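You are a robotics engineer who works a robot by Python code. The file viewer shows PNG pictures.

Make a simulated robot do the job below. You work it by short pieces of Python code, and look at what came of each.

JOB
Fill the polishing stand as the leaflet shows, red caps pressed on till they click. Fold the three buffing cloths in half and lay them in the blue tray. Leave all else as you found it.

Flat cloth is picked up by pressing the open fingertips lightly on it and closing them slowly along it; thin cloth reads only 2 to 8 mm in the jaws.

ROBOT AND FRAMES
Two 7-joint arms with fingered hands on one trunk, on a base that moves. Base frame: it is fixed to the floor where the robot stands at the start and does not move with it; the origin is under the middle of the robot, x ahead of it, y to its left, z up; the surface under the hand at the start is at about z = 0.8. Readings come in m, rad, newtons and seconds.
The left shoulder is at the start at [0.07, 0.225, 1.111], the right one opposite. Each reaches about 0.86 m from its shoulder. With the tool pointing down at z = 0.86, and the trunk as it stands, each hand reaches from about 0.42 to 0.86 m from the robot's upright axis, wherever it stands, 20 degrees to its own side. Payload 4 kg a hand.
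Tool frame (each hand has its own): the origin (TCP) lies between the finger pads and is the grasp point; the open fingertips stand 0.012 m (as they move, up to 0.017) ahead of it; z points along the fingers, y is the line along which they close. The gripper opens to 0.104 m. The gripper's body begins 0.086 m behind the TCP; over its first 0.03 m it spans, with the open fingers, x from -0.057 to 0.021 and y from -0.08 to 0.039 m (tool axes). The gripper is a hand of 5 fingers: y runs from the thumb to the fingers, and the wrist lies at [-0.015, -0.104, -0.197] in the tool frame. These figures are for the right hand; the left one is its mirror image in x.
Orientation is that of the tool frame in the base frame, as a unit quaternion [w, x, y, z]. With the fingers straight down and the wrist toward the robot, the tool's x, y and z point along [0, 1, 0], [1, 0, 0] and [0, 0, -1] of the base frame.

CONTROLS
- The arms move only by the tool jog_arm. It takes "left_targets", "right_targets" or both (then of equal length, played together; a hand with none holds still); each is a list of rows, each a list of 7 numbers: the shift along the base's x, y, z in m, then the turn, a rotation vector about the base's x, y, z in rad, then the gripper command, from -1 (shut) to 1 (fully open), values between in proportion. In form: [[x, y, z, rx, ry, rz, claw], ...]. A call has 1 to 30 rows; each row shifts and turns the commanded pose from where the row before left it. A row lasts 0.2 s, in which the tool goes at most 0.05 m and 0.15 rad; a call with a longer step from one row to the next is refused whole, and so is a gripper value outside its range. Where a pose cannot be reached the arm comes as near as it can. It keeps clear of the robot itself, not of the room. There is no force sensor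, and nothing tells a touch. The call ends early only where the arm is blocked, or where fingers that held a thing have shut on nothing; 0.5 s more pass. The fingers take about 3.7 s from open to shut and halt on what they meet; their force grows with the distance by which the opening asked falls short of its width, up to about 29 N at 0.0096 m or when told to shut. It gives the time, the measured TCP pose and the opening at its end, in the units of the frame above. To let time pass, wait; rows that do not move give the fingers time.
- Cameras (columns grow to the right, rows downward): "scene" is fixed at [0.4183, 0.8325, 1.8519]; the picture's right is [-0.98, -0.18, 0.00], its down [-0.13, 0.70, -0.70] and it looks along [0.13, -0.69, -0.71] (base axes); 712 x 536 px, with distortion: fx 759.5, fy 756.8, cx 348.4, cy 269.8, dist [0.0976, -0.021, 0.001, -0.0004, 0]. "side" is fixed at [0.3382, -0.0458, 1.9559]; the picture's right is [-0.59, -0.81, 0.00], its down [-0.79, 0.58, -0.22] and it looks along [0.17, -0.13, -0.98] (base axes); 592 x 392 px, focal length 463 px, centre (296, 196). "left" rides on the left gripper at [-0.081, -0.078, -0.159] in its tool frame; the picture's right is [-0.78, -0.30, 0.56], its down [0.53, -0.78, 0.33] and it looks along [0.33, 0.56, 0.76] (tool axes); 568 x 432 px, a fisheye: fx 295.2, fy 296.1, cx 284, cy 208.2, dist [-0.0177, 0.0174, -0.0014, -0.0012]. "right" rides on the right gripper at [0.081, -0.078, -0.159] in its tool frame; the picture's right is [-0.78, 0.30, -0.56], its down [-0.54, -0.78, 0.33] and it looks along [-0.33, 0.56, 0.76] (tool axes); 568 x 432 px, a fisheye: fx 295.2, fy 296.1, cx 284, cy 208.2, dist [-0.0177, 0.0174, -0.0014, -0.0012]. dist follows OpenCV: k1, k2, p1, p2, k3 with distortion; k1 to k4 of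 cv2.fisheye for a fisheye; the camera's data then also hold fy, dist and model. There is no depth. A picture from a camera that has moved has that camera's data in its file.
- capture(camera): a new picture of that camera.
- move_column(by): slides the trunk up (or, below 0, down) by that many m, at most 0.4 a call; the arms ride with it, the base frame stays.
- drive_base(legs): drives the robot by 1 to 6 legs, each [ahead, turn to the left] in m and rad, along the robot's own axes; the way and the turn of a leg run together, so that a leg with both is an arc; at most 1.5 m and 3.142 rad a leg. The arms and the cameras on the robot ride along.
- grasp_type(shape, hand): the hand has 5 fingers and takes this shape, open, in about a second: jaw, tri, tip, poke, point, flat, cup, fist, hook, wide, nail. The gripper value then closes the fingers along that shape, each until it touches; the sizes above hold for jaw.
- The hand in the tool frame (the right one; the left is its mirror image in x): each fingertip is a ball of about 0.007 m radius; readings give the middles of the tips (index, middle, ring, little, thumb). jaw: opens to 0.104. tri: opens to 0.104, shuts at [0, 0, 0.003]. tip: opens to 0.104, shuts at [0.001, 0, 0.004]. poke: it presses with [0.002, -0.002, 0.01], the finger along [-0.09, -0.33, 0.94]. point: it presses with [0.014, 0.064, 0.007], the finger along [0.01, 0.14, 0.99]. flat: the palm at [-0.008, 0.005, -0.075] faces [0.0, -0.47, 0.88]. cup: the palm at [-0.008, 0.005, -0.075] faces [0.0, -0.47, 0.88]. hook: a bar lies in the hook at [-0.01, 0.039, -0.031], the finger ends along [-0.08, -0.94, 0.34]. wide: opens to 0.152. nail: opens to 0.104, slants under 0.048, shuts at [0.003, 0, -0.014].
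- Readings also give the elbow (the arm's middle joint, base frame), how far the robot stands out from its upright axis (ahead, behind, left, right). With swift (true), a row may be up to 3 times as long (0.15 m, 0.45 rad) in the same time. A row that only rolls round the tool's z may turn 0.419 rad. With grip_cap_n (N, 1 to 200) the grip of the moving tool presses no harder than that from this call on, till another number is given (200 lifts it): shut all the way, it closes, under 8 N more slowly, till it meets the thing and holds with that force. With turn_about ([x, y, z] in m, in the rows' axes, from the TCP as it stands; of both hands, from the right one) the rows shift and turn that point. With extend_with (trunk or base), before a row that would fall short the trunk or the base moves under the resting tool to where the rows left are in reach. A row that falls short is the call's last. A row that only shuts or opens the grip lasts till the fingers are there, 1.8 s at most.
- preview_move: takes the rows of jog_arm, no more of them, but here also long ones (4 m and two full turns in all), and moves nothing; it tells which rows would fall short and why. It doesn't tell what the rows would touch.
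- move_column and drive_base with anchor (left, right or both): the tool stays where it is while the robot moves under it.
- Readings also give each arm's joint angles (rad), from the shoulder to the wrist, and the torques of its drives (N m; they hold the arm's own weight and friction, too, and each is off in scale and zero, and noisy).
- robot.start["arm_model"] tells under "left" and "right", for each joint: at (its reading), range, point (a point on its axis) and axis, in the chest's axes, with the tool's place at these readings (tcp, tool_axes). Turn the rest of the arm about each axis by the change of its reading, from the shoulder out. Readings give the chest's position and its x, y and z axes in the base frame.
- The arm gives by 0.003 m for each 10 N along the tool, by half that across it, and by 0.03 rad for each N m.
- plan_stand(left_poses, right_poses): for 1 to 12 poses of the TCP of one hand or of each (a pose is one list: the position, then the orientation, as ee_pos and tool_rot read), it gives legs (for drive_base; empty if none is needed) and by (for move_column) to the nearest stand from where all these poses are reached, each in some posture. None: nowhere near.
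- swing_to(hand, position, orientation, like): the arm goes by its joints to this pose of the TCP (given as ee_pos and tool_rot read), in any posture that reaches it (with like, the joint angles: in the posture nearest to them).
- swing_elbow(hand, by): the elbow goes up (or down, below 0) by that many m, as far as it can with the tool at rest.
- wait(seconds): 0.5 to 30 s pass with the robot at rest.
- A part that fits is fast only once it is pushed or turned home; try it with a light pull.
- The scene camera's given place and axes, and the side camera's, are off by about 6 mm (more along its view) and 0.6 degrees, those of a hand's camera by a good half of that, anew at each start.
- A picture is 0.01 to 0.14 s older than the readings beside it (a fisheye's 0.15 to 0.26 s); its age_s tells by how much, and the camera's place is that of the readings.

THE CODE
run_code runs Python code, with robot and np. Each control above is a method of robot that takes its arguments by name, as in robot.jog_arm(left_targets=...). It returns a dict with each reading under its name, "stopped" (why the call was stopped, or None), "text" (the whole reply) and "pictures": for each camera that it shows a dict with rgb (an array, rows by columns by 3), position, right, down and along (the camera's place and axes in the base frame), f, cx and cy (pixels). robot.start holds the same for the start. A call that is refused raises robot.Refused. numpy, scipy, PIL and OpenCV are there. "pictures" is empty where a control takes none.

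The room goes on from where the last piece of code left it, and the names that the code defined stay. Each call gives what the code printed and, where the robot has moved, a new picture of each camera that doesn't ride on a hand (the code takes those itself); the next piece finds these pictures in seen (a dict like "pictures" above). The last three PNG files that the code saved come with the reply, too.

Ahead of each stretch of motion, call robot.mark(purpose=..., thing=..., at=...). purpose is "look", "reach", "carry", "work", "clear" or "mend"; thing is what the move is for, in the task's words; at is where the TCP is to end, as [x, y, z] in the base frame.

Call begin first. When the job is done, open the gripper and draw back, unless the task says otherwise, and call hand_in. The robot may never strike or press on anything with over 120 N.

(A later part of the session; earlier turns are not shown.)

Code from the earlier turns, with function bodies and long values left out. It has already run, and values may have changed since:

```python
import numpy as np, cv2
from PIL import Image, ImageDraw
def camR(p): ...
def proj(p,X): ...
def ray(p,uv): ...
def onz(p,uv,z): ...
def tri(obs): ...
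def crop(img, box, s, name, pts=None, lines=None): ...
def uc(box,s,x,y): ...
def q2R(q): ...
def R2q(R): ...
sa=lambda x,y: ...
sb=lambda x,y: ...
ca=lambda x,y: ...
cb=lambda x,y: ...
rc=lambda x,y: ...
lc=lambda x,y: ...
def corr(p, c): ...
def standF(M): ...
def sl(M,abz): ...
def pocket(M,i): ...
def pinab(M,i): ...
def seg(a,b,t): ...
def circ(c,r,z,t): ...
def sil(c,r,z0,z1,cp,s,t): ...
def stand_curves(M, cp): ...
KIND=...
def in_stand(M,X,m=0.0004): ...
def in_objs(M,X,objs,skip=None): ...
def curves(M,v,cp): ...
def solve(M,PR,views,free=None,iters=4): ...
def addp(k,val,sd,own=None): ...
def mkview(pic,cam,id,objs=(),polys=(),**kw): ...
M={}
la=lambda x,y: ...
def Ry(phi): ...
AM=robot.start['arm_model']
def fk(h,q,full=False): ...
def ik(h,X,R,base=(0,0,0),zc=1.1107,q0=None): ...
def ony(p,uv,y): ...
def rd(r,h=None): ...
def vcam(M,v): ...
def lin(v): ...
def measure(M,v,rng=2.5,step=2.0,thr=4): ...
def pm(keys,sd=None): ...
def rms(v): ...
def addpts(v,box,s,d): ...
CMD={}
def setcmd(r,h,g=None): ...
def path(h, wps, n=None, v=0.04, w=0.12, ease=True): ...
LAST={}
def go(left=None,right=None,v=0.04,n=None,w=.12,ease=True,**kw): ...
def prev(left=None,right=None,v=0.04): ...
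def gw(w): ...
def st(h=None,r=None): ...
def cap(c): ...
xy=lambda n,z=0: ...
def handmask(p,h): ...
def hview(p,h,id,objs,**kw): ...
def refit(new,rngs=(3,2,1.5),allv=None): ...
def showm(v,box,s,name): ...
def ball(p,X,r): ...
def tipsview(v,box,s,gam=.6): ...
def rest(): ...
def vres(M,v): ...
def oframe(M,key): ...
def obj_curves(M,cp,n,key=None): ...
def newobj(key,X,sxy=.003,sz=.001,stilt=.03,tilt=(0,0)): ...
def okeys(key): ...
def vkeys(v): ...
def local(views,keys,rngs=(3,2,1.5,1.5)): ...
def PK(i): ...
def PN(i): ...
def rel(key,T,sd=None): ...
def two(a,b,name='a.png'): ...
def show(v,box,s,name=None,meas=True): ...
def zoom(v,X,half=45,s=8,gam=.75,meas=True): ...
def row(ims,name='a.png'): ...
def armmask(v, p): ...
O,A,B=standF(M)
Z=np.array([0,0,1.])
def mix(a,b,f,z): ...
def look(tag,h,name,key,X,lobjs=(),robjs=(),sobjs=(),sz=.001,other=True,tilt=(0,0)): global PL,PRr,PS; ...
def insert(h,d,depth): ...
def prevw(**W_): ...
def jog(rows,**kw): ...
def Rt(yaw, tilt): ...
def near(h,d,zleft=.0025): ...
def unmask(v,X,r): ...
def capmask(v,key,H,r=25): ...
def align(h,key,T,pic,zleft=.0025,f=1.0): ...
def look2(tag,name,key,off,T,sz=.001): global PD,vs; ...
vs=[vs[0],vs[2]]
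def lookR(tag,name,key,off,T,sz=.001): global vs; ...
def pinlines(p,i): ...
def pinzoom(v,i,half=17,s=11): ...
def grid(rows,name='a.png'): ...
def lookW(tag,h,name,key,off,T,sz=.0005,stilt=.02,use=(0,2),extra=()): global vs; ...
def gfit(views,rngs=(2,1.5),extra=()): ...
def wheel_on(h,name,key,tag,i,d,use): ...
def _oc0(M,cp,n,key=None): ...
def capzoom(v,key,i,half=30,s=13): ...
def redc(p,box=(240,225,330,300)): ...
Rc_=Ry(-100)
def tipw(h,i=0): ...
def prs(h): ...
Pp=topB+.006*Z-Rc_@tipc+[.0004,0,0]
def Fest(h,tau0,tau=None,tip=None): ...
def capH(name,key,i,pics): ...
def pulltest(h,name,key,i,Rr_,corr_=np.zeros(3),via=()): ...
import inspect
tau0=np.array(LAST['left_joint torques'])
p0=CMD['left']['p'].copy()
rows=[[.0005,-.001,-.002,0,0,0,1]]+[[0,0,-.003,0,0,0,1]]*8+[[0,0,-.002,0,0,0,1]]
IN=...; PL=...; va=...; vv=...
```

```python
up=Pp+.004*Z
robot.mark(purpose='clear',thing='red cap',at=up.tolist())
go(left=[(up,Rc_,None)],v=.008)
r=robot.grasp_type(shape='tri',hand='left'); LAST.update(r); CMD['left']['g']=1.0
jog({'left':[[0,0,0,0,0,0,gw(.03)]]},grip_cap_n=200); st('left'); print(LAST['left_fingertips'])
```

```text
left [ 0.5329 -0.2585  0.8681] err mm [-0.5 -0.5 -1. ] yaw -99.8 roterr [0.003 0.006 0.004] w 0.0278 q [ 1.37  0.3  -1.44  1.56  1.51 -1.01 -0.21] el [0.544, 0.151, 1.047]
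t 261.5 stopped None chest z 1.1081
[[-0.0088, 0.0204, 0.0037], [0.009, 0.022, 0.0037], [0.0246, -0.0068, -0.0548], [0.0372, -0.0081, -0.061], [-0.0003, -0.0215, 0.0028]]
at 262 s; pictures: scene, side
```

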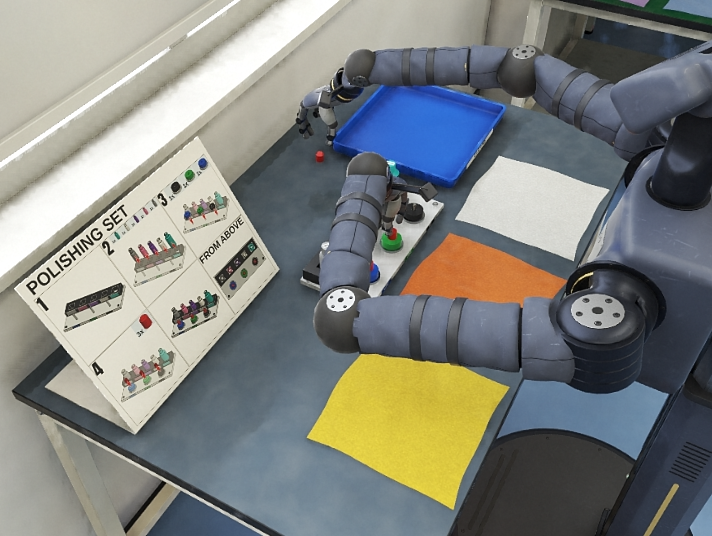

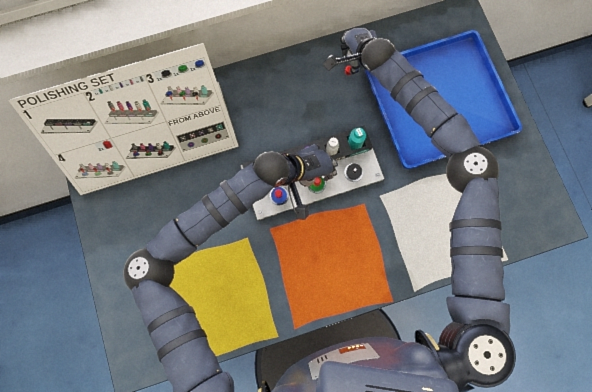

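```python
pulltest('left','cap2','cB',1,Rc_,corr_=np.array([.0006,.0003,.0005]))
```

```text
left [ 0.5313 -0.2577  0.8497] err mm [-0.5 -0.  -1.1] yaw -99.8 roterr [0.003 0.006 0.004] w 0.0116 q [ 1.34  0.3  -1.45  1.56  1.48 -0.98 -0.22] el [0.542, 0.152, 1.037]
t 264.4 stopped None chest z 1.1081
left [ 0.5315 -0.2578  0.8517] err mm [-0.3 -0.1 -2.6] yaw -99.8 roterr [0.003 0.006 0.004] w 0.0103 q [ 1.34  0.3  -1.45  1.56  1.48 -0.99 -0.22] el [0.542, 0.152, 1.038]
t 265.8 stopped None chest z 1.1081
tcp rose 2.0 mm F [-0.2706 -0.2425 -3.4525]
cB base [ 0.5314 -0.2581  0.8346] minus target: a 0.03 b 0.16 z -11.24 mm axis a,b deg [-0.2 -0.1] sd 
cB base [ 0.5315 -0.258   0.8346] minus target: a 0.06 b 0.24 z -11.17 mm axis a,b deg [-0.2 -0.2] sd
at 266 s; pictures: scene, side, a.png
```

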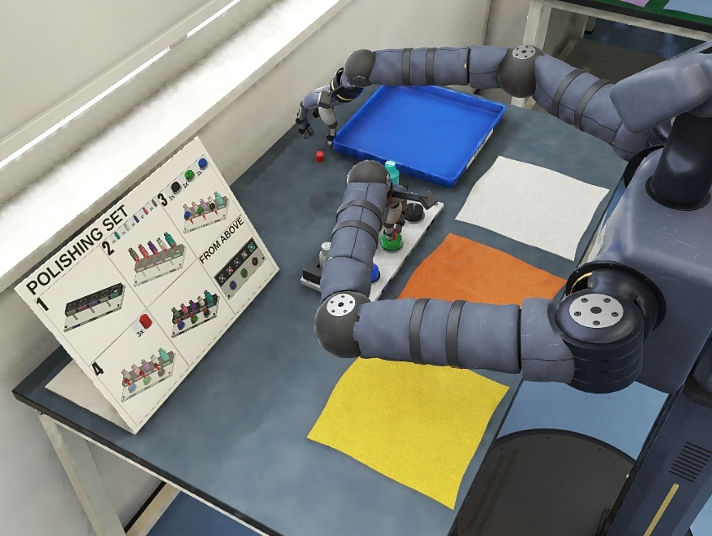

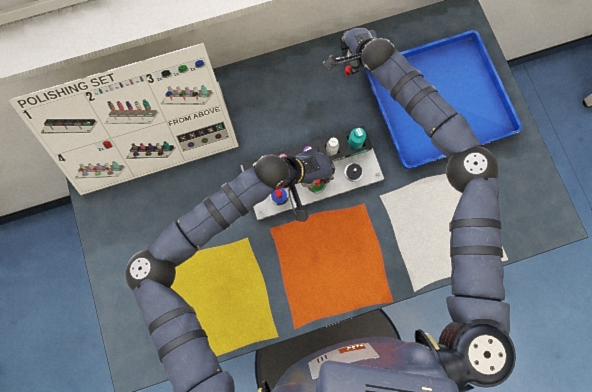

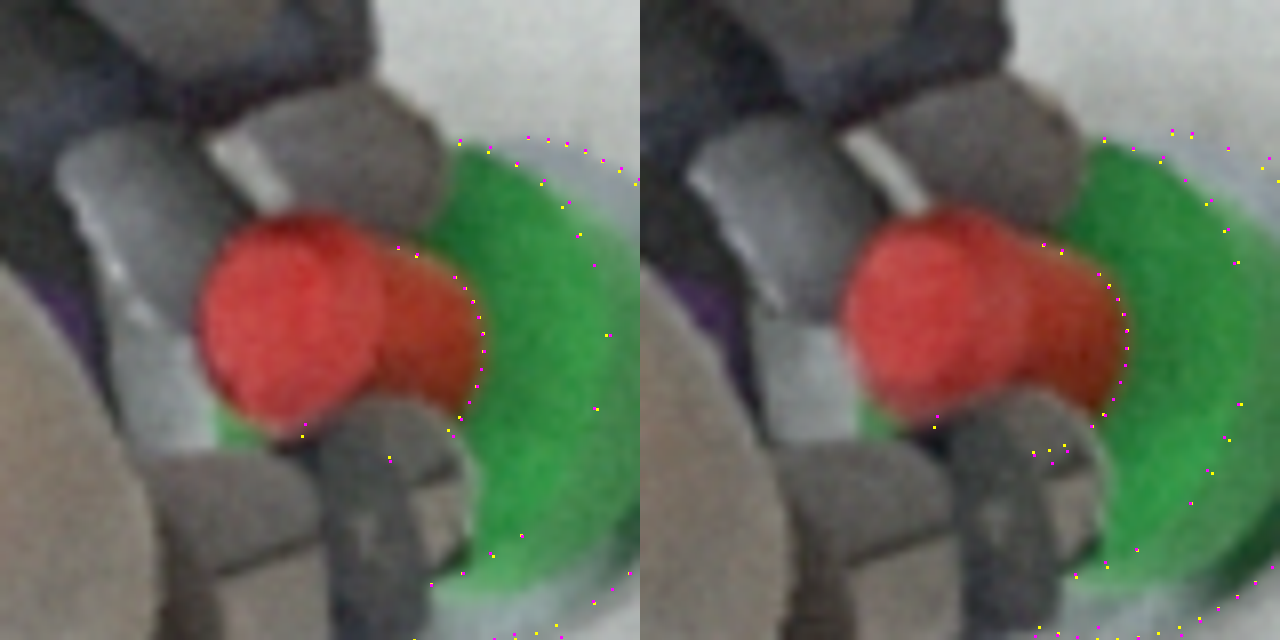

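```python
IN=[x for x in IN if x[1]!='cB']+[('cap2','cB')]
print(O,A,B,np.array(AM['left']['range']).round(2).tolist(),np.array(AM['right']['range']).round(2).tolist())
YAW=np.degrees(np.arctan2(A[1],A[0]))
def W(a,b,z=0): return np.r_[(O+a*A+b*B)[:2],z]
def ab(X): X=np.array(X,float); d_=X[...,:2]-O[:2]; return np.stack([d_@A[:2],d_@B[:2]],-1)
print(YAW,ab([0.0816,-0.013]))
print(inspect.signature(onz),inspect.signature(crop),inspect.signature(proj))
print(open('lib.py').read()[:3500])
```

```text
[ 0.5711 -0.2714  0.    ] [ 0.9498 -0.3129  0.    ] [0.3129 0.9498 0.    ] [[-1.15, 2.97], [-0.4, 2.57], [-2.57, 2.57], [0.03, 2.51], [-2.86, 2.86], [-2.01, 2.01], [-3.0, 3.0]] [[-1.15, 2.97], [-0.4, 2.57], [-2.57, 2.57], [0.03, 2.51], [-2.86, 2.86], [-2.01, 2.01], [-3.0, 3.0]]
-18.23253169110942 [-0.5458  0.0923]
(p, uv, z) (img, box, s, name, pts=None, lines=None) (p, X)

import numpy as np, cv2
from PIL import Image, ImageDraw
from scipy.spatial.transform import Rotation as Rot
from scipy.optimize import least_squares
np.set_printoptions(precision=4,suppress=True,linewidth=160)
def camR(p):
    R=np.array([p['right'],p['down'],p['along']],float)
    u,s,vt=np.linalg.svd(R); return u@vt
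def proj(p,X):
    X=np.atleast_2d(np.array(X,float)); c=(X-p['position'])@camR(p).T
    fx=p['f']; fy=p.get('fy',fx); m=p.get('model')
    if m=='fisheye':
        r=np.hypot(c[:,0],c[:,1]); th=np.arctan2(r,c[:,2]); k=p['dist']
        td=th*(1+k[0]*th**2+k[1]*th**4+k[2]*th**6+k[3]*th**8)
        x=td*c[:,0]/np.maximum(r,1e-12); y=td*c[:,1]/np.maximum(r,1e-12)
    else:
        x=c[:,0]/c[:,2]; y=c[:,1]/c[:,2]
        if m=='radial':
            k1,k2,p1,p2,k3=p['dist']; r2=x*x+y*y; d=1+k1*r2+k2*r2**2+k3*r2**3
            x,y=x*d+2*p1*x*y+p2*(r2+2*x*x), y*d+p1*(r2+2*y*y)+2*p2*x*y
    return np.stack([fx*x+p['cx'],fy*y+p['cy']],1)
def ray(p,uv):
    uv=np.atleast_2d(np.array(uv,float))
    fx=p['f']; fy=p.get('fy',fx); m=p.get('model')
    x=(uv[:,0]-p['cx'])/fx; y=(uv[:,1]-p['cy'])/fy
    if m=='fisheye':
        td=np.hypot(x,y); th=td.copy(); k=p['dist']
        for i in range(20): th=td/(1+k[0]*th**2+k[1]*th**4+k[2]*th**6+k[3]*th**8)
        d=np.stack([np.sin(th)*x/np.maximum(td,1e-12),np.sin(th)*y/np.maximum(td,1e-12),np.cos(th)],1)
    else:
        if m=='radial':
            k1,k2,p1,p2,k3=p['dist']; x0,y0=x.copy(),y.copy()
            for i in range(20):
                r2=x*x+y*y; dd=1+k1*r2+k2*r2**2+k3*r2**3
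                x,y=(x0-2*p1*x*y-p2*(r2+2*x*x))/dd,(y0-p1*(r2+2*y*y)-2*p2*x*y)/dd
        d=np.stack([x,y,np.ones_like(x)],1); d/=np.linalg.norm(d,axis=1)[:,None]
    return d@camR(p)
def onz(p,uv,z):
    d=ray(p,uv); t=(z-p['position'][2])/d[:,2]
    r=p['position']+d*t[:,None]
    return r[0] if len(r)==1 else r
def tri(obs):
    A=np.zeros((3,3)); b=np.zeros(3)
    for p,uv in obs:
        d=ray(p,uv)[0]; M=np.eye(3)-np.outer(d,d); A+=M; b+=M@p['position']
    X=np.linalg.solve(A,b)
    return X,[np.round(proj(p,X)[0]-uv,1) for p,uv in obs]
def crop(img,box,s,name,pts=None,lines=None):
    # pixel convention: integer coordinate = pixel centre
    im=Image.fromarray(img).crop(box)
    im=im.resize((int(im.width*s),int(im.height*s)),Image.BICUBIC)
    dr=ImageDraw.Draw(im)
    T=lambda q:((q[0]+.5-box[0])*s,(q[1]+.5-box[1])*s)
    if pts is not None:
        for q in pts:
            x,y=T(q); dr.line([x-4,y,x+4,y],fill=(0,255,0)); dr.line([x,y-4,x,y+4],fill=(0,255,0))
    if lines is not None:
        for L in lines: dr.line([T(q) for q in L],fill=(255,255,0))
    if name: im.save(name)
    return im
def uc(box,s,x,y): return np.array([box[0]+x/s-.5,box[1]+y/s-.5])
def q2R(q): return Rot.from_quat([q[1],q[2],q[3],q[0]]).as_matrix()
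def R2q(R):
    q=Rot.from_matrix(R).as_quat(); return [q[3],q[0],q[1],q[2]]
at 266 s; pictures: none, as the robot has not moved
```

```python
PRr=cap('right'); print([k for k in M if k.startswith('c3')], xy('c3'), [ (k,v) for k,v in KIND.items() if v=='c'])
v=hview(PRr,'right','R71',[('cap3','c3')],stand=False)
sd=local([v],['c3']); print(xy('c3'),[ (k,round(sd[k]*1e3,2)) for k in sd if k.startswith('c3')])
row([zoom(v,xy('c3',.81),45,8),Image.fromarray(PRr['rgb']).resize((947,720))])
pl=CMD['left']['p'].copy(); Lp=W(-.10,.33,.93)
prevw(left=[(pl+.05*Z,None,None),(W(-.06,.12,.93),Ry(-75),None),(Lp,Ry(YAW-15),None)])
```

```text
['c3x', 'c3y', 'c3z', 'c3tx', 'c3ty'] [ 0.7344 -0.5195  0.    ] [('cap1', 'c'), ('cap2', 'c'), ('cap3', 'c')]
[ 0.7346 -0.5198  0.    ] [('c3x', np.float64(0.69)), ('c3y', np.float64(0.76)), ('c3z', np.float64(0.2)), ('c3tx', np.float64(1.99)), ('c3ty', np.float64(1.99))]
every row is in reach
left fingertips at the last pose, as now bent (base frame): [[0.584, 0.059, 0.925], [0.594, 0.073, 0.926], [0.589, 0.097, 0.993], [0.593, 0.108, 0.998], [0.568, 0.08, 0.927]]
at 266 s; pictures: scene, side, a.png
```

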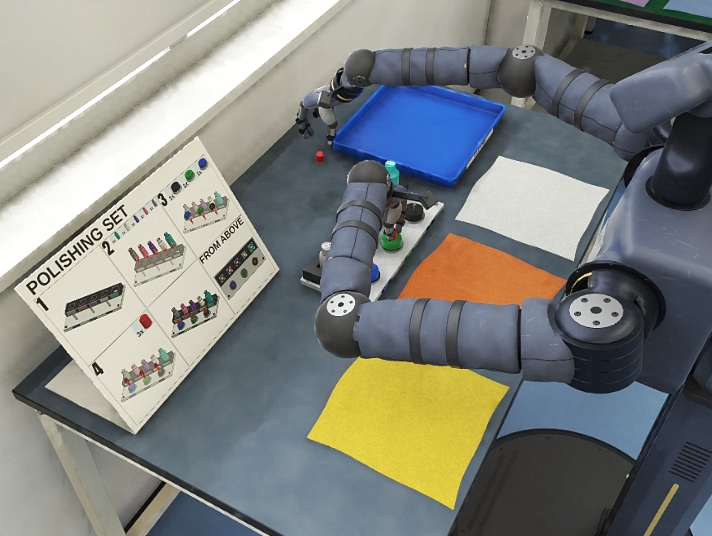

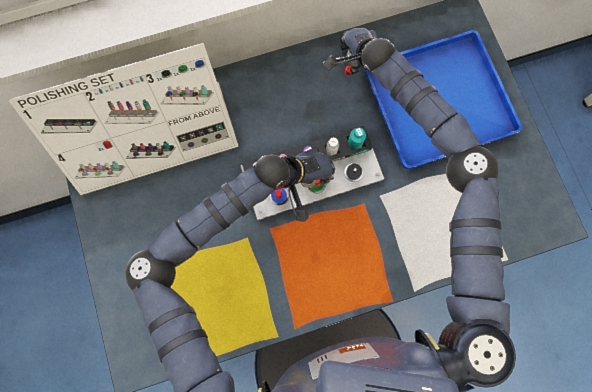

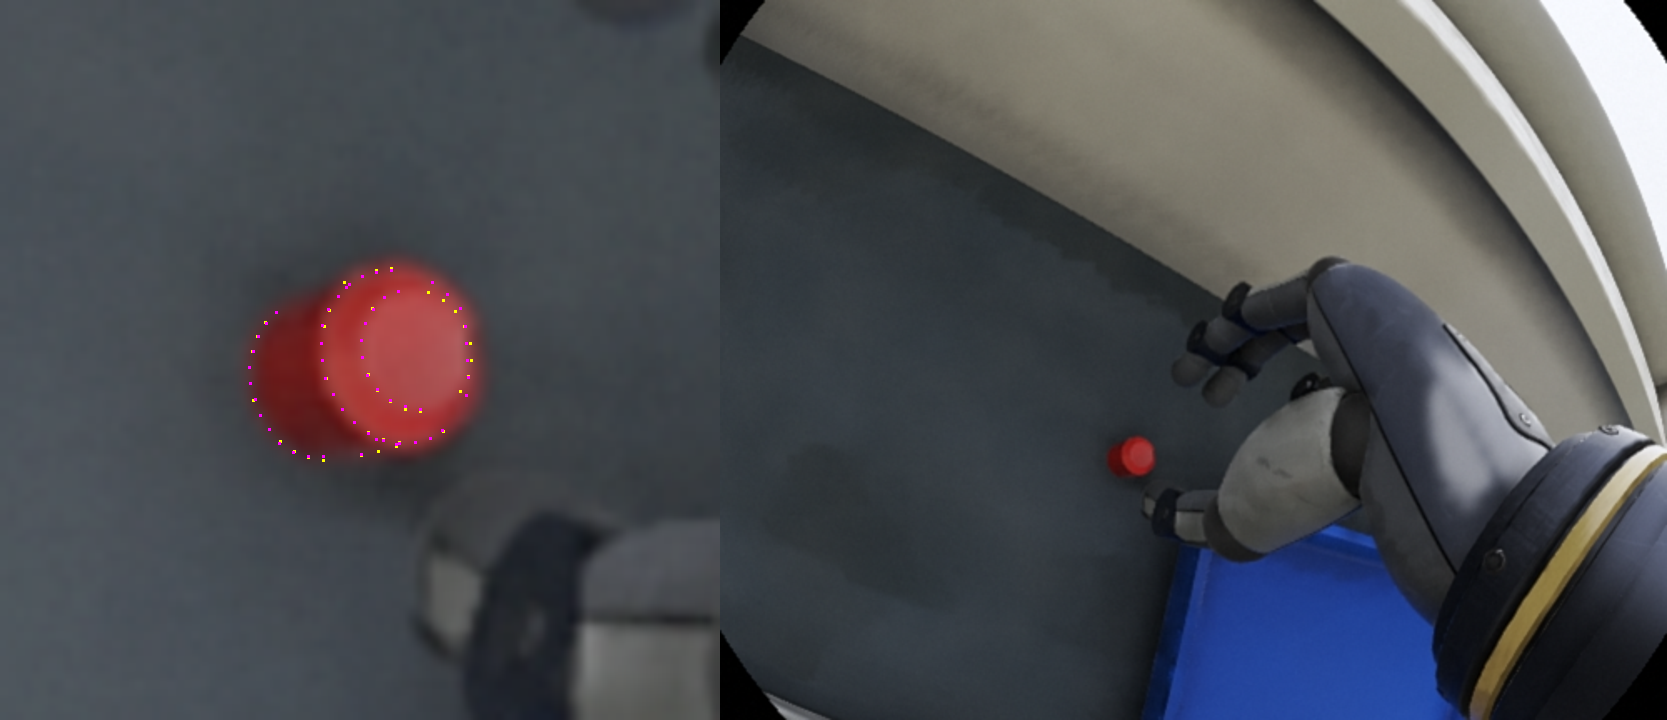

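```python
robot.mark(purpose='clear',thing='red cap',at=Lp.tolist())
jog({'left':[[0,0,0,0,0,0,gw(.03)]]},grip_cap_n=200)
pl=CMD['left']['p'].copy()
G=xy('c3',M['zt']+.0148)-np.array([0.0001,0.0009,0.0003])
robot.mark(purpose='reach',thing='red cap',at=G.tolist())
go(left=[(pl+.02*Z,None,None),(pl+.06*Z+.01*B,None,None),(W(-.06,.12,.935),Ry(-75),None),(Lp,Ry(YAW-15),gw(.05))],right=[(G+.02*Z,None,gw(.03)),(G,None,gw(.028))],v=.04)
st()
PRr=cap('right'); v=hview(PRr,'right','R72',[('cap3','c3')],stand=False); unmask(v,xy('c3',.82),12)
sd=local([v],['c3']); print(xy('c3'), PRr['R'].T@(xy('c3',M['zt'])-PRr['tcp']),PRr['tips'])
row([zoom(v,xy('c3',.81),60,6)])
```

```text
left [0.5789 0.0734 0.9293] err mm [-0.5  0.1 -0.7] yaw -33.0 roterr [-0.     0.004  0.004] w 0.0473 q [ 1.45  1.31 -1.36  2.35  1.14 -1.22  0.86] el [0.419, 0.441, 1.099]
right [ 0.7354 -0.5194  0.8147] err mm [0.9 1.3 0.4] yaw -24.9 roterr [0.004 0.005 0.002] w 0.0289 q [ 1.49  0.4  -1.79  0.68  1.4  -0.77  0.55] el [0.333, -0.454, 1.077]
t 270.4 stopped None chest z 1.1073
[ 0.7348 -0.5197  0.    ] [-0.0005 -0.0003  0.0149] [[ 0.0086  0.0205  0.0032]
 [-0.0089  0.0208  0.0023]
 [-0.0244 -0.0071 -0.0562]
 [-0.0355 -0.0079 -0.0625]
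 [ 0.0003 -0.0225  0.0025]]
at 270 s; pictures: scene, side, a.png
```

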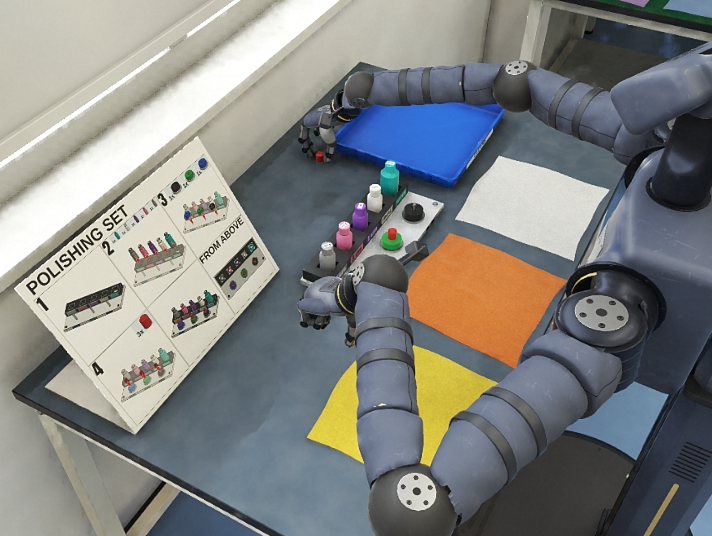

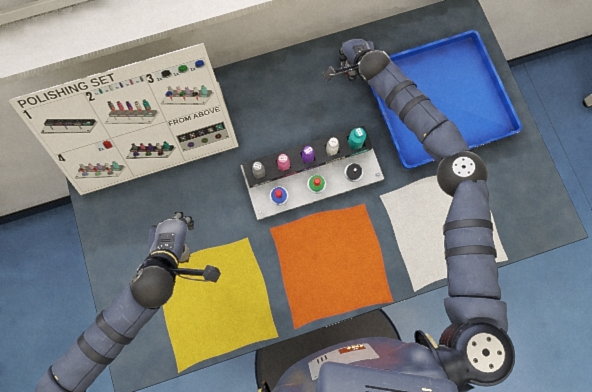

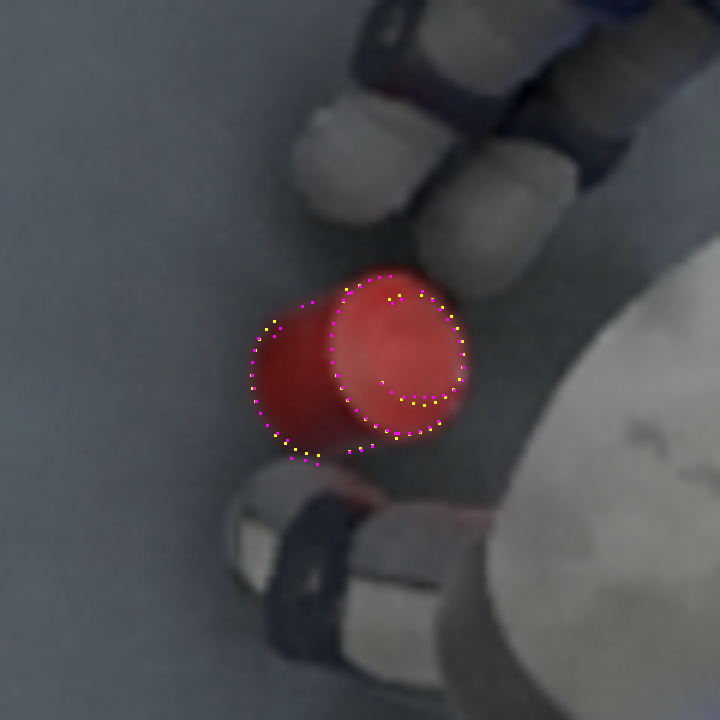

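```python
Rr2=Ry(-77); T=PN(2)+(.0149+.006)*Z-np.array([.0003,.001,.0003])
p0=CMD['right']['p'].copy()
wp=[(p0+.02*Z,None,None),(W(.17,-.205,.875),Ry(-33),None),(W(.03,-.215,.885),Ry(-55),None),(W(-.042,-.16,.882),Ry(-72),None),(T+.008*Z,Rr2,None),(T,Rr2,None)]
prevw(right=wp)
robot.mark(purpose='reach',thing='red cap',at=p0.tolist())
jog({'right':[[0,0,0,0,0,0,-1]]},grip_cap_n=7); rest(); st('right')
if LAST['right_width']>.016: jog({'right':[[0,0,0,0,0,0,-1]]}); st('right')
assert .008<LAST['right_width']<.016
robot.mark(purpose='carry',thing='red cap',at=T.tolist())
go(right=wp,v=.021,w=.08)
d=lookW('73','right','cap3','c73',np.array([0,0,-.0149]),PN(2),use=(0,2),sz=.001,stilt=.03)
row([capzoom(vs[0],'c73',2),zoom(vs[1],PN(2),26,15)])
```

```text
every row is in reach
right fingertips at the last pose, as now bent (base frame): [[0.513, -0.371, 0.863], [0.496, -0.375, 0.864], [0.474, -0.352, 0.923], [0.463, -0.354, 0.929], [0.495, -0.332, 0.864]]
right [ 0.7353 -0.5197  0.8146] err mm [0.8 1.  0.3] yaw -24.9 roterr [0.004 0.005 0.002] w 0.01 q [ 1.48  0.4  -1.79  0.68  1.4  -0.77  0.55] el [0.333, -0.454, 1.077]
t 272.6 stopped None chest z 1.1073
right [ 0.5    -0.3534  0.8669] err mm [0.2 0.6 0.5] yaw -76.9 roterr [0.009 0.005 0.002] w 0.0105 q [ 1.7   0.6  -1.86  1.96  1.14 -1.79  2.36] el [0.286, -0.502, 1.139]
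t 277.8 stopped None chest z 1.1085
R73_0=0.0004 R73_1=0.0003 R73_2=-0.0002 R73_3=-0.0009 R73_4=0.0009 R73_5=0.0005
c73 base [ 0.4969 -0.3541  0.8519] minus target: a -2.62 b -2.03 z 6.09 mm axis a,b deg [1.3 0. ] sd [np.float64(0.36), np.float64(0.58), np.float64(0.9), np.float64(16.23), np.float64(12.64)]
at 278 s; pictures: scene, side, a.png
```

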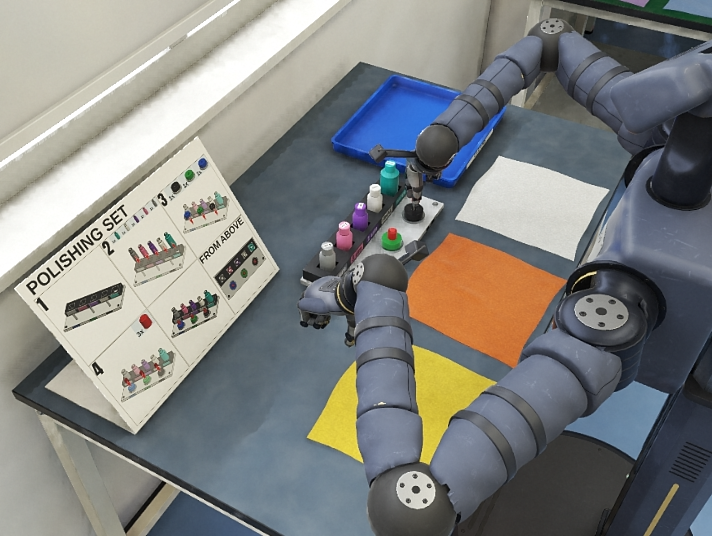

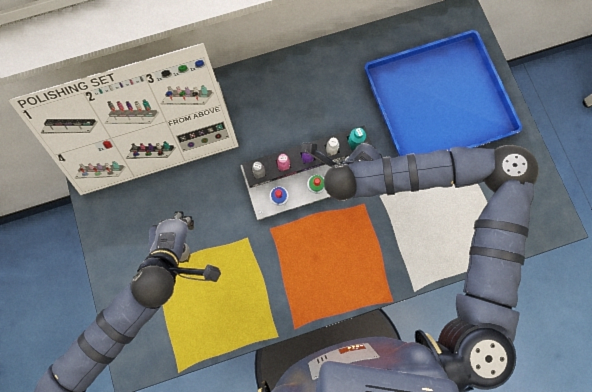

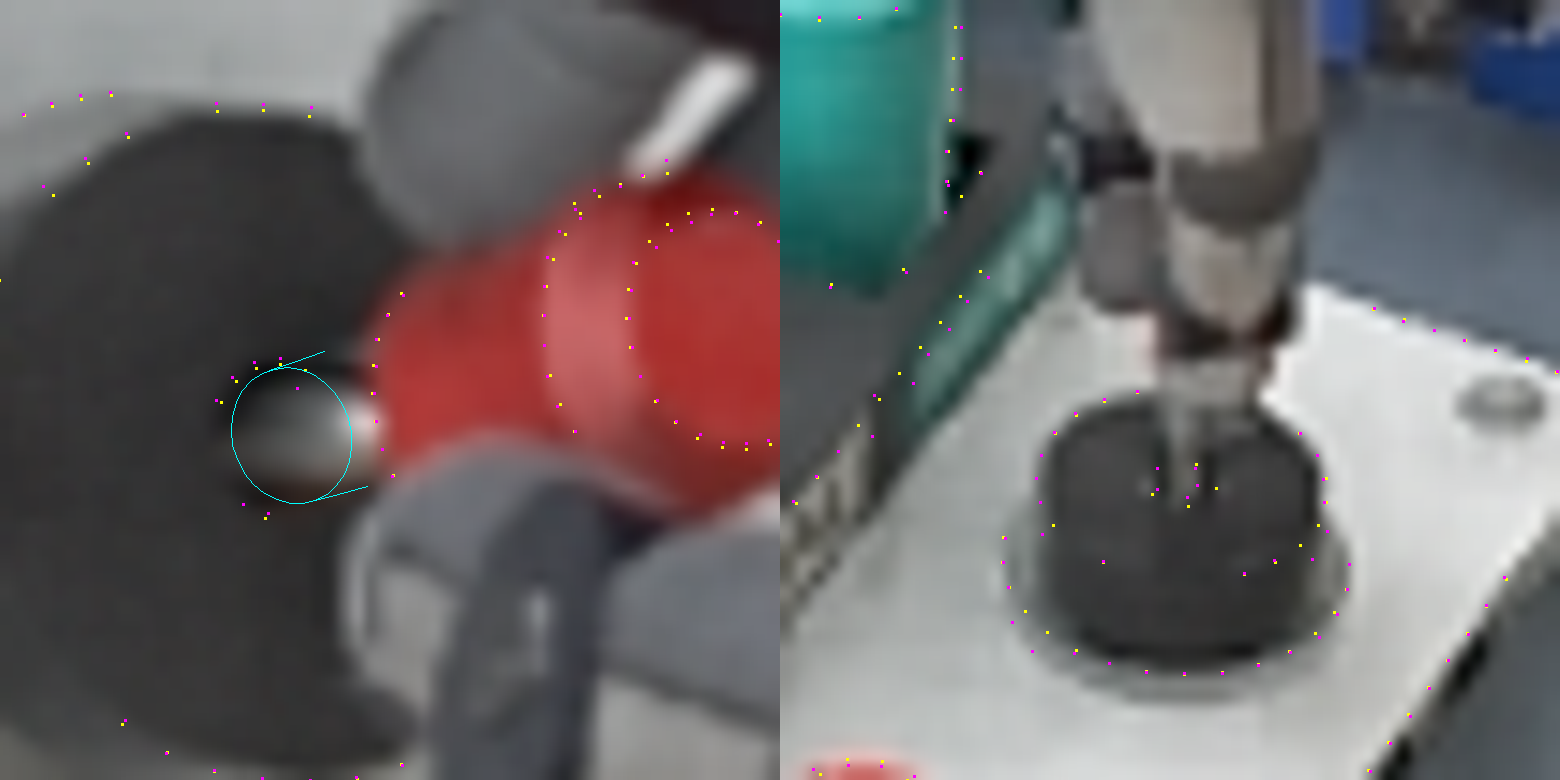

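```python
print(LAST['right_fingertips'])
off=oframe(M,'c73')[0]-PRr['tcp']
tg=CMD['right']['p']-d+.0025*Z
robot.mark(purpose='carry',thing='red cap',at=tg.tolist())
go(right=[(tg,None,None)],v=.004)
d=lookW('74','right','cap3','c74',off,PN(2),use=(0,1,2),sz=.0007,stilt=.03)
row([capzoom(vs[0],'c74',2),zoom(vs[2],PN(2),18,15),zoom(vs[1],PN(2),18,15)])
```

```text
[[0.009, 0.0103, 0.0033], [-0.0086, 0.0133, 0.0031], [-0.0256, -0.0041, -0.0659], [-0.0361, -0.0052, -0.0698], [-0.0015, -0.013, 0.0043]]
right [ 0.503  -0.3519  0.8628] err mm [ 0.1  1.  -0. ] yaw -76.9 roterr [0.009 0.005 0.002] w 0.0124 q [ 1.69  0.59 -1.86  1.95  1.14 -1.78  2.36] el [0.289, -0.5, 1.136]
t 279.2 stopped None chest z 1.1085
R74_0=0.0001 R74_1=0.0002 R74_2=-0.0001 R74_3=-0.0003 R74_4=0.0022 R74_5=0.0004
c74 base [ 0.5001 -0.3526  0.8479] minus target: a -0.10 b 0.38 z 2.09 mm axis a,b deg [ 2.2 -0.5] sd [np.float64(0.31), np.float64(0.49), np.float64(0.63), np.float64(17.04), np.float64(12.64)]
at 279 s; pictures: scene, side, a.png
```

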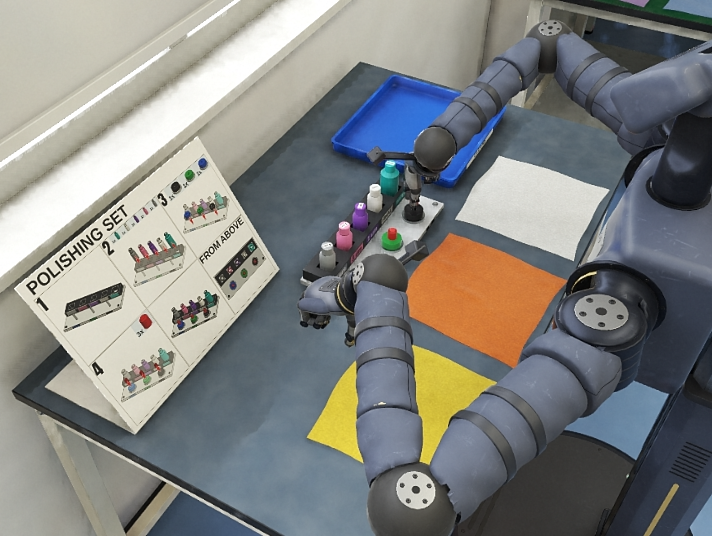

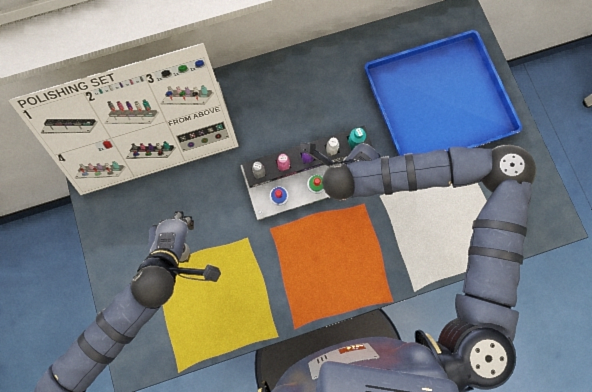

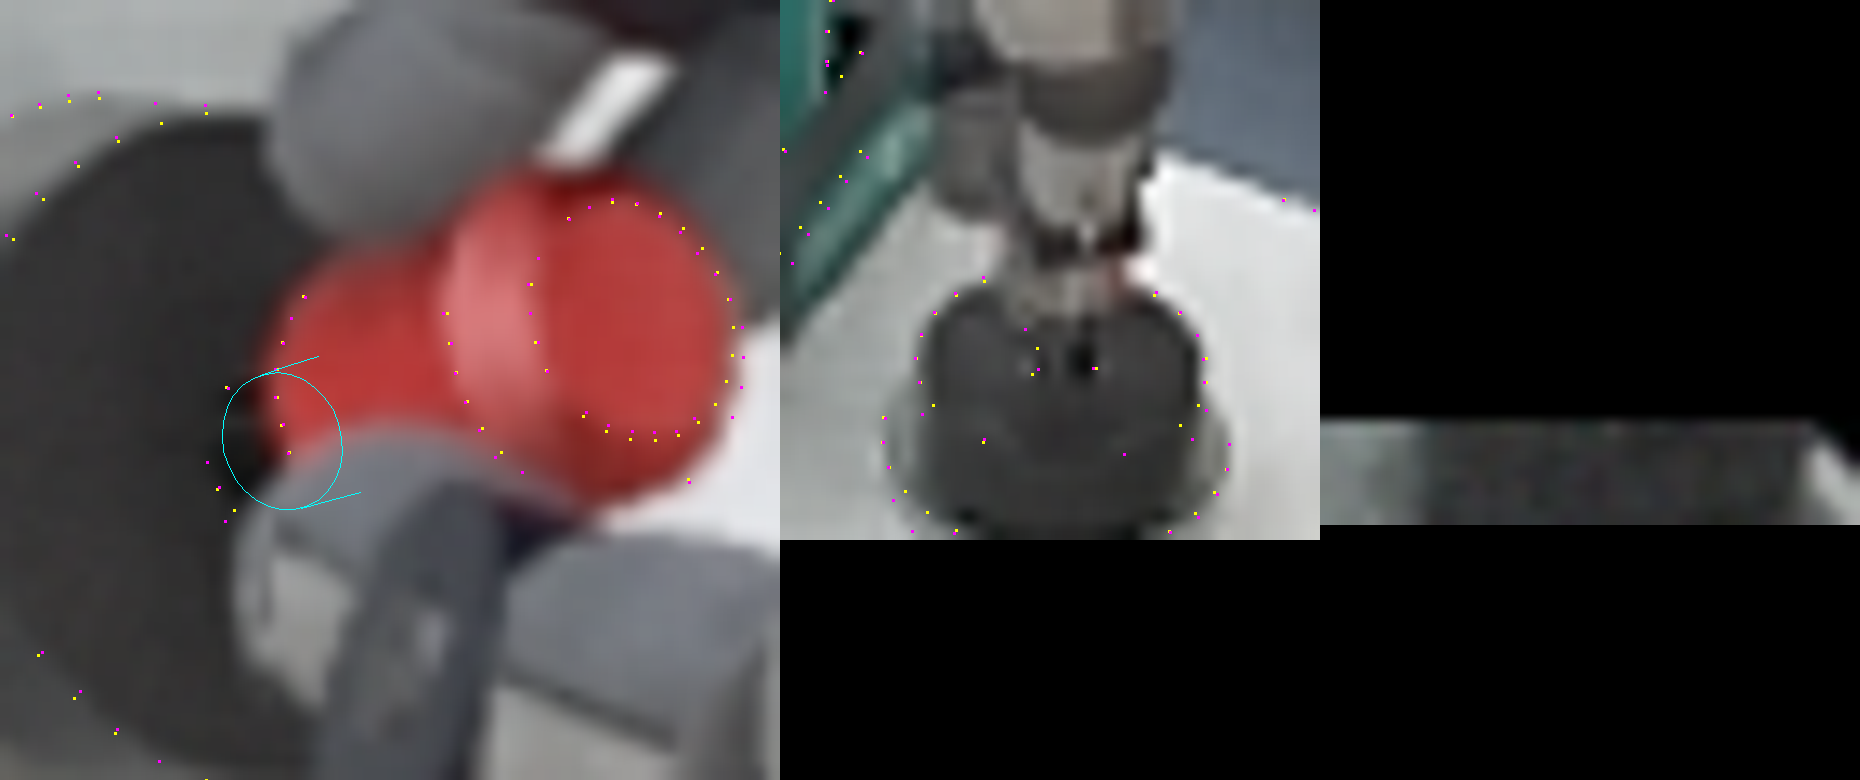

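```python
c=-d*[1,1,0]*.8
p0=CMD['right']['p'].copy(); tau0=np.array(LAST['right_joint torques']); off=oframe(M,'c74')[0]-PRr['tcp']
tgt=p0+c-(d[2]+.0095)*Z
robot.mark(purpose='carry',thing='red cap',at=tgt.tolist())
go(right=[(p0+c-.002*Z,None,None),(tgt,None,None)],v=.003)
d=lookW('75','right','cap3','c75',off,PN(2),use=(0,2),sz=.002,stilt=.03); print(Fest('right',tau0)[0],LAST['right_fingertips'])
row([capzoom(vs[0],'c75',2),zoom(vs[1],PN(2),18,15)])
```

```text
right [ 0.5033 -0.3523  0.8519] err mm [0.4 0.9 0.7] yaw -76.9 roterr [0.009 0.005 0.002] w 0.0116 q [ 1.69  0.59 -1.89  1.94  1.13 -1.76  2.37] el [0.291, -0.498, 1.134]
t 281.0 stopped None chest z 1.1069
R75_0=0.0006 R75_1=0.0001 R75_2=0.0000 R75_3=-0.0011 R75_4=0.0009 R75_5=0.0005
c75 base [ 0.4989 -0.3542  0.8354] minus target: a -0.72 b -1.47 z -10.37 mm axis a,b deg [2.8 0.8] sd [np.float64(0.48), np.float64(0.81), np.float64(1.23), np.float64(18.73), np.float64(17.1)]
[-0.2987  0.3659  0.5044] [[0.0086, 0.0085, 0.0041], [-0.0086, 0.0133, 0.0031], [-0.0256, -0.0041, -0.0659], [-0.0361, -0.0052, -0.0698], [-0.0011, -0.0127, 0.0026]]
at 281 s; pictures: scene, side, a.png
```

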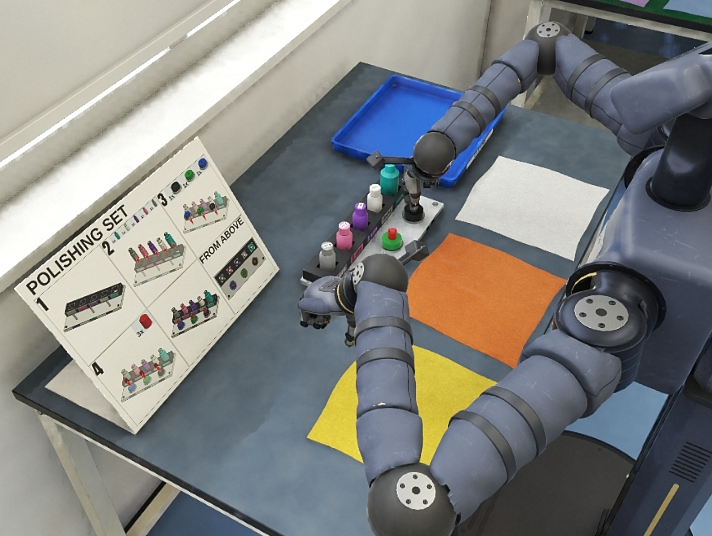

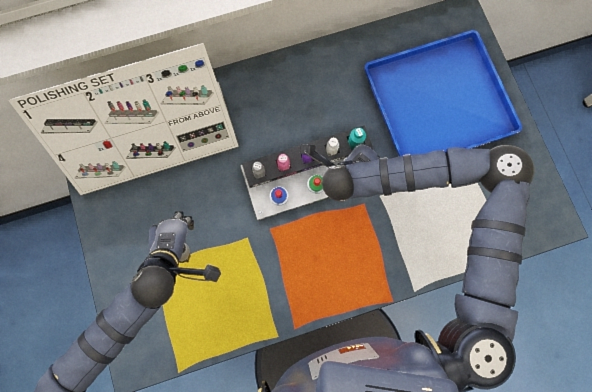

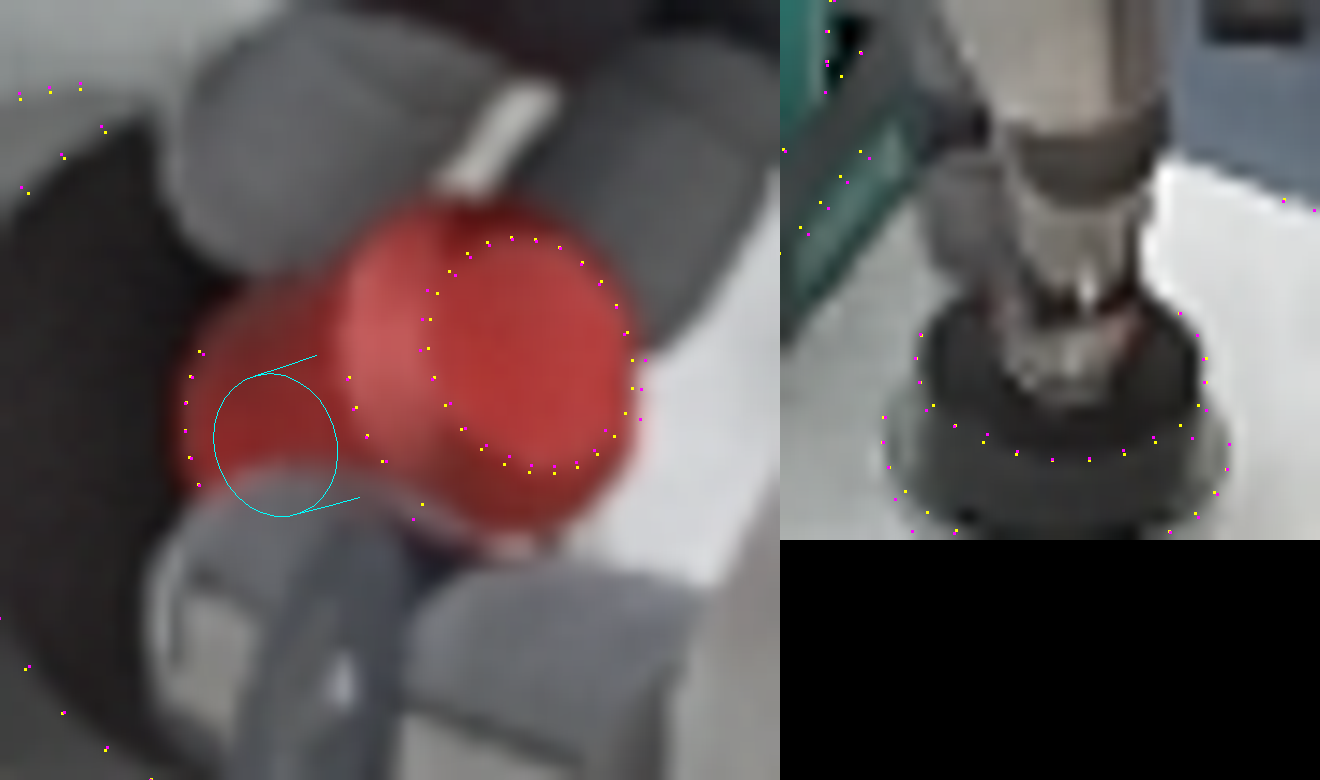

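```python
tipr=np.array([.0020,-.0005,.0028])
top=PN(2)+(-.010+.0208)*Z
P2=top+.009*Z-Rr2@tipr-np.array([.0003,.0009,.0003])
robot.mark(purpose='clear',thing='red cap',at=P2.tolist())
jog({'right':[[0,0,0,0,0,0,gw(.03)]]},grip_cap_n=200)
go(right=[(CMD['right']['p']+.008*Z,None,None),(P2,Rr2,None)],v=.008)
r=robot.grasp_type(shape='poke',hand='right'); LAST.update(r); CMD['right']['g']=1.0
r=robot.wait(seconds=1.0); LAST.update(r)
st('right'); prs('right'); print(top)
PRr=cap('right')
newobj('cC',PN(2)-.0105*Z,sxy=.0005,sz=.002,stilt=.02)
vv=capH('cap3','cC',2,[('right',PRr)]); im=zoom(vv[0],PN(2)+.01*Z,50,8)
box,s=vv[0]['box']; dr=ImageDraw.Draw(im); pc=vcam(M,vv[0])
for X,col in((tipw('right'),(0,255,255)),(top+.009*Z,(0,255,0))):
    u=proj(pc,X)[0]; x,y=(u[0]+.5-box[0])*s,(u[1]+.5-box[1])*s; rr=295*.007/np.linalg.norm(X-pc['position'])*s; dr.ellipse([x-rr,y-rr,x+rr,y+rr],outline=col)
row([im])
```

```text
right [ 0.4984 -0.3543  0.8683] err mm [0.5 0.6 0.2] yaw -76.9 roterr [0.006 0.001 0.002] w 0.0 q [ 1.71  0.61 -1.87  1.97  1.15 -1.79  2.37] el [0.285, -0.502, 1.141]
t 286.1 stopped None chest z 1.1069
cmd z 0.8681 err [0.5 0.6 0.2] tip [ 0.5002 -0.352   0.8661] [0.0023, -0.0018, 0.0022] [13.82, -0.89, 6.19, -0.15, -0.59, -0.55, 0.01]
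[ 0.5001 -0.353   0.8566]
cC base [ 0.4998 -0.3528  0.8353] minus target: a -0.36 b 0.10 z -10.51 mm axis a,b deg [-0.1  0.1] sd
at 286 s; pictures: scene, side, a.png
```

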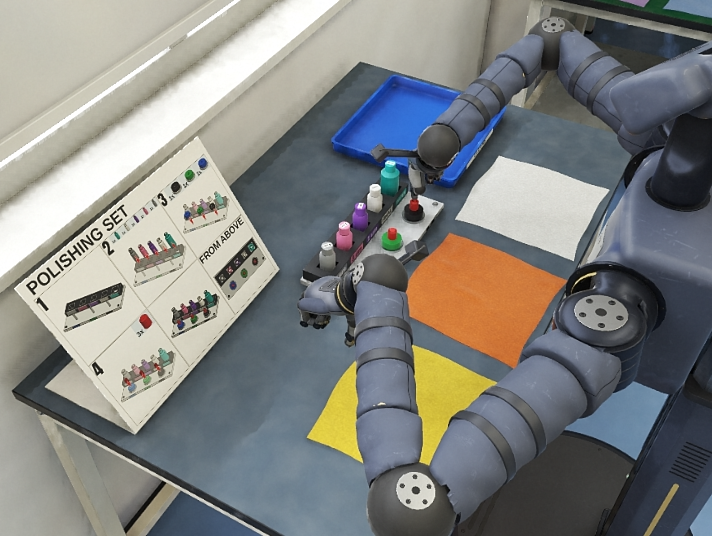

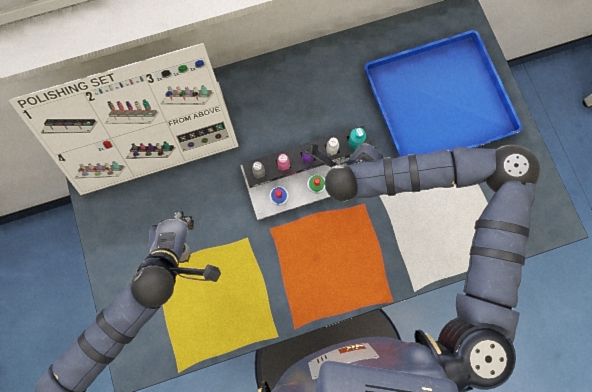

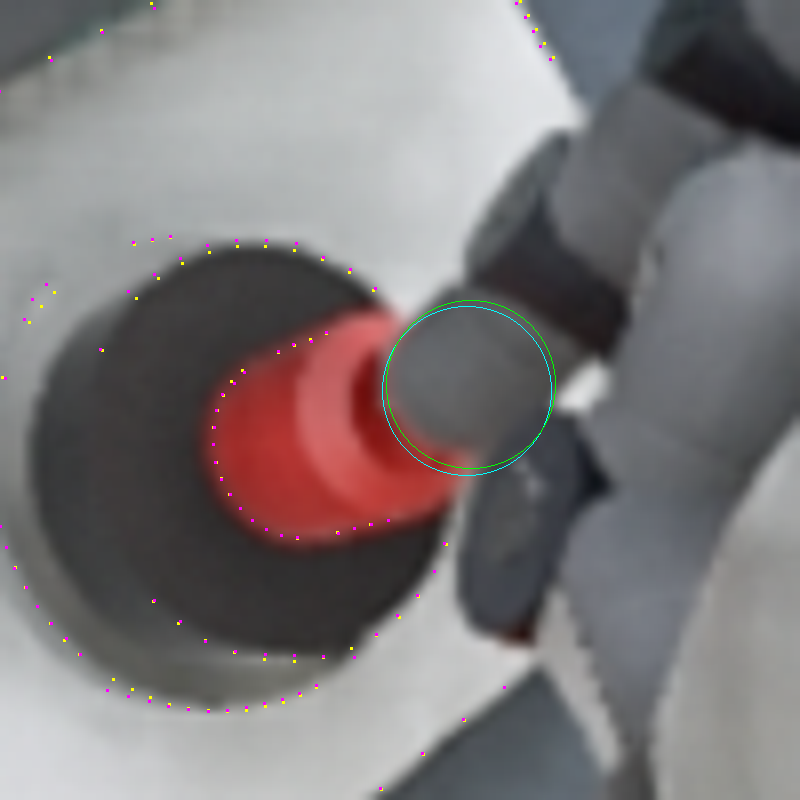

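```python
tau0=np.array(LAST['right_joint torques']); p0=CMD['right']['p'].copy()
robot.mark(purpose='work',thing='red cap',at=(p0-.005*Z).tolist())
try: jog({'right':[[0,0,-.003,0,0,0,1]]*10})
except RuntimeError as e: print(e)
st('right'); prs('right'); print(Fest('right',tau0)[0])
for k in range(2):
    PRr=cap('right'); vv=capH('cap3','cC',2,[('right',PRr)])
row([zoom(vv[0],PN(2)+.01*Z,50,8)])
```

```text
right [ 0.5003 -0.356   0.8626] err mm [ 2.4 -1.1 24.5] yaw -77.3 roterr [-0.009 -0.023 -0.004] w 0.0 q [ 1.69  0.6  -1.87  1.96  1.1  -1.78  2.38] el [0.286, -0.502, 1.134]
t 288.5 stopped None chest z 1.1072
cmd z 0.8381 err [ 2.4 -1.1 24.5] tip [ 0.5029 -0.3521  0.8612] [0.0034, -0.0032, 0.0014] [-3.98, -3.02, -4.28, 3.0, 3.92, 4.14, -0.51]
[ 3.1891 -5.6231 39.6958]
cC base [ 0.4999 -0.3528  0.8347] minus target: a -0.24 b 0.20 z -11.14 mm axis a,b deg [ 1.2 -0.2] sd 
cC base [ 0.4999 -0.3527  0.8347] minus target: a -0.26 b 0.20 z -11.14 mm axis a,b deg [ 1.2 -0.2] sd
at 288 s; pictures: scene, side, a.png
```

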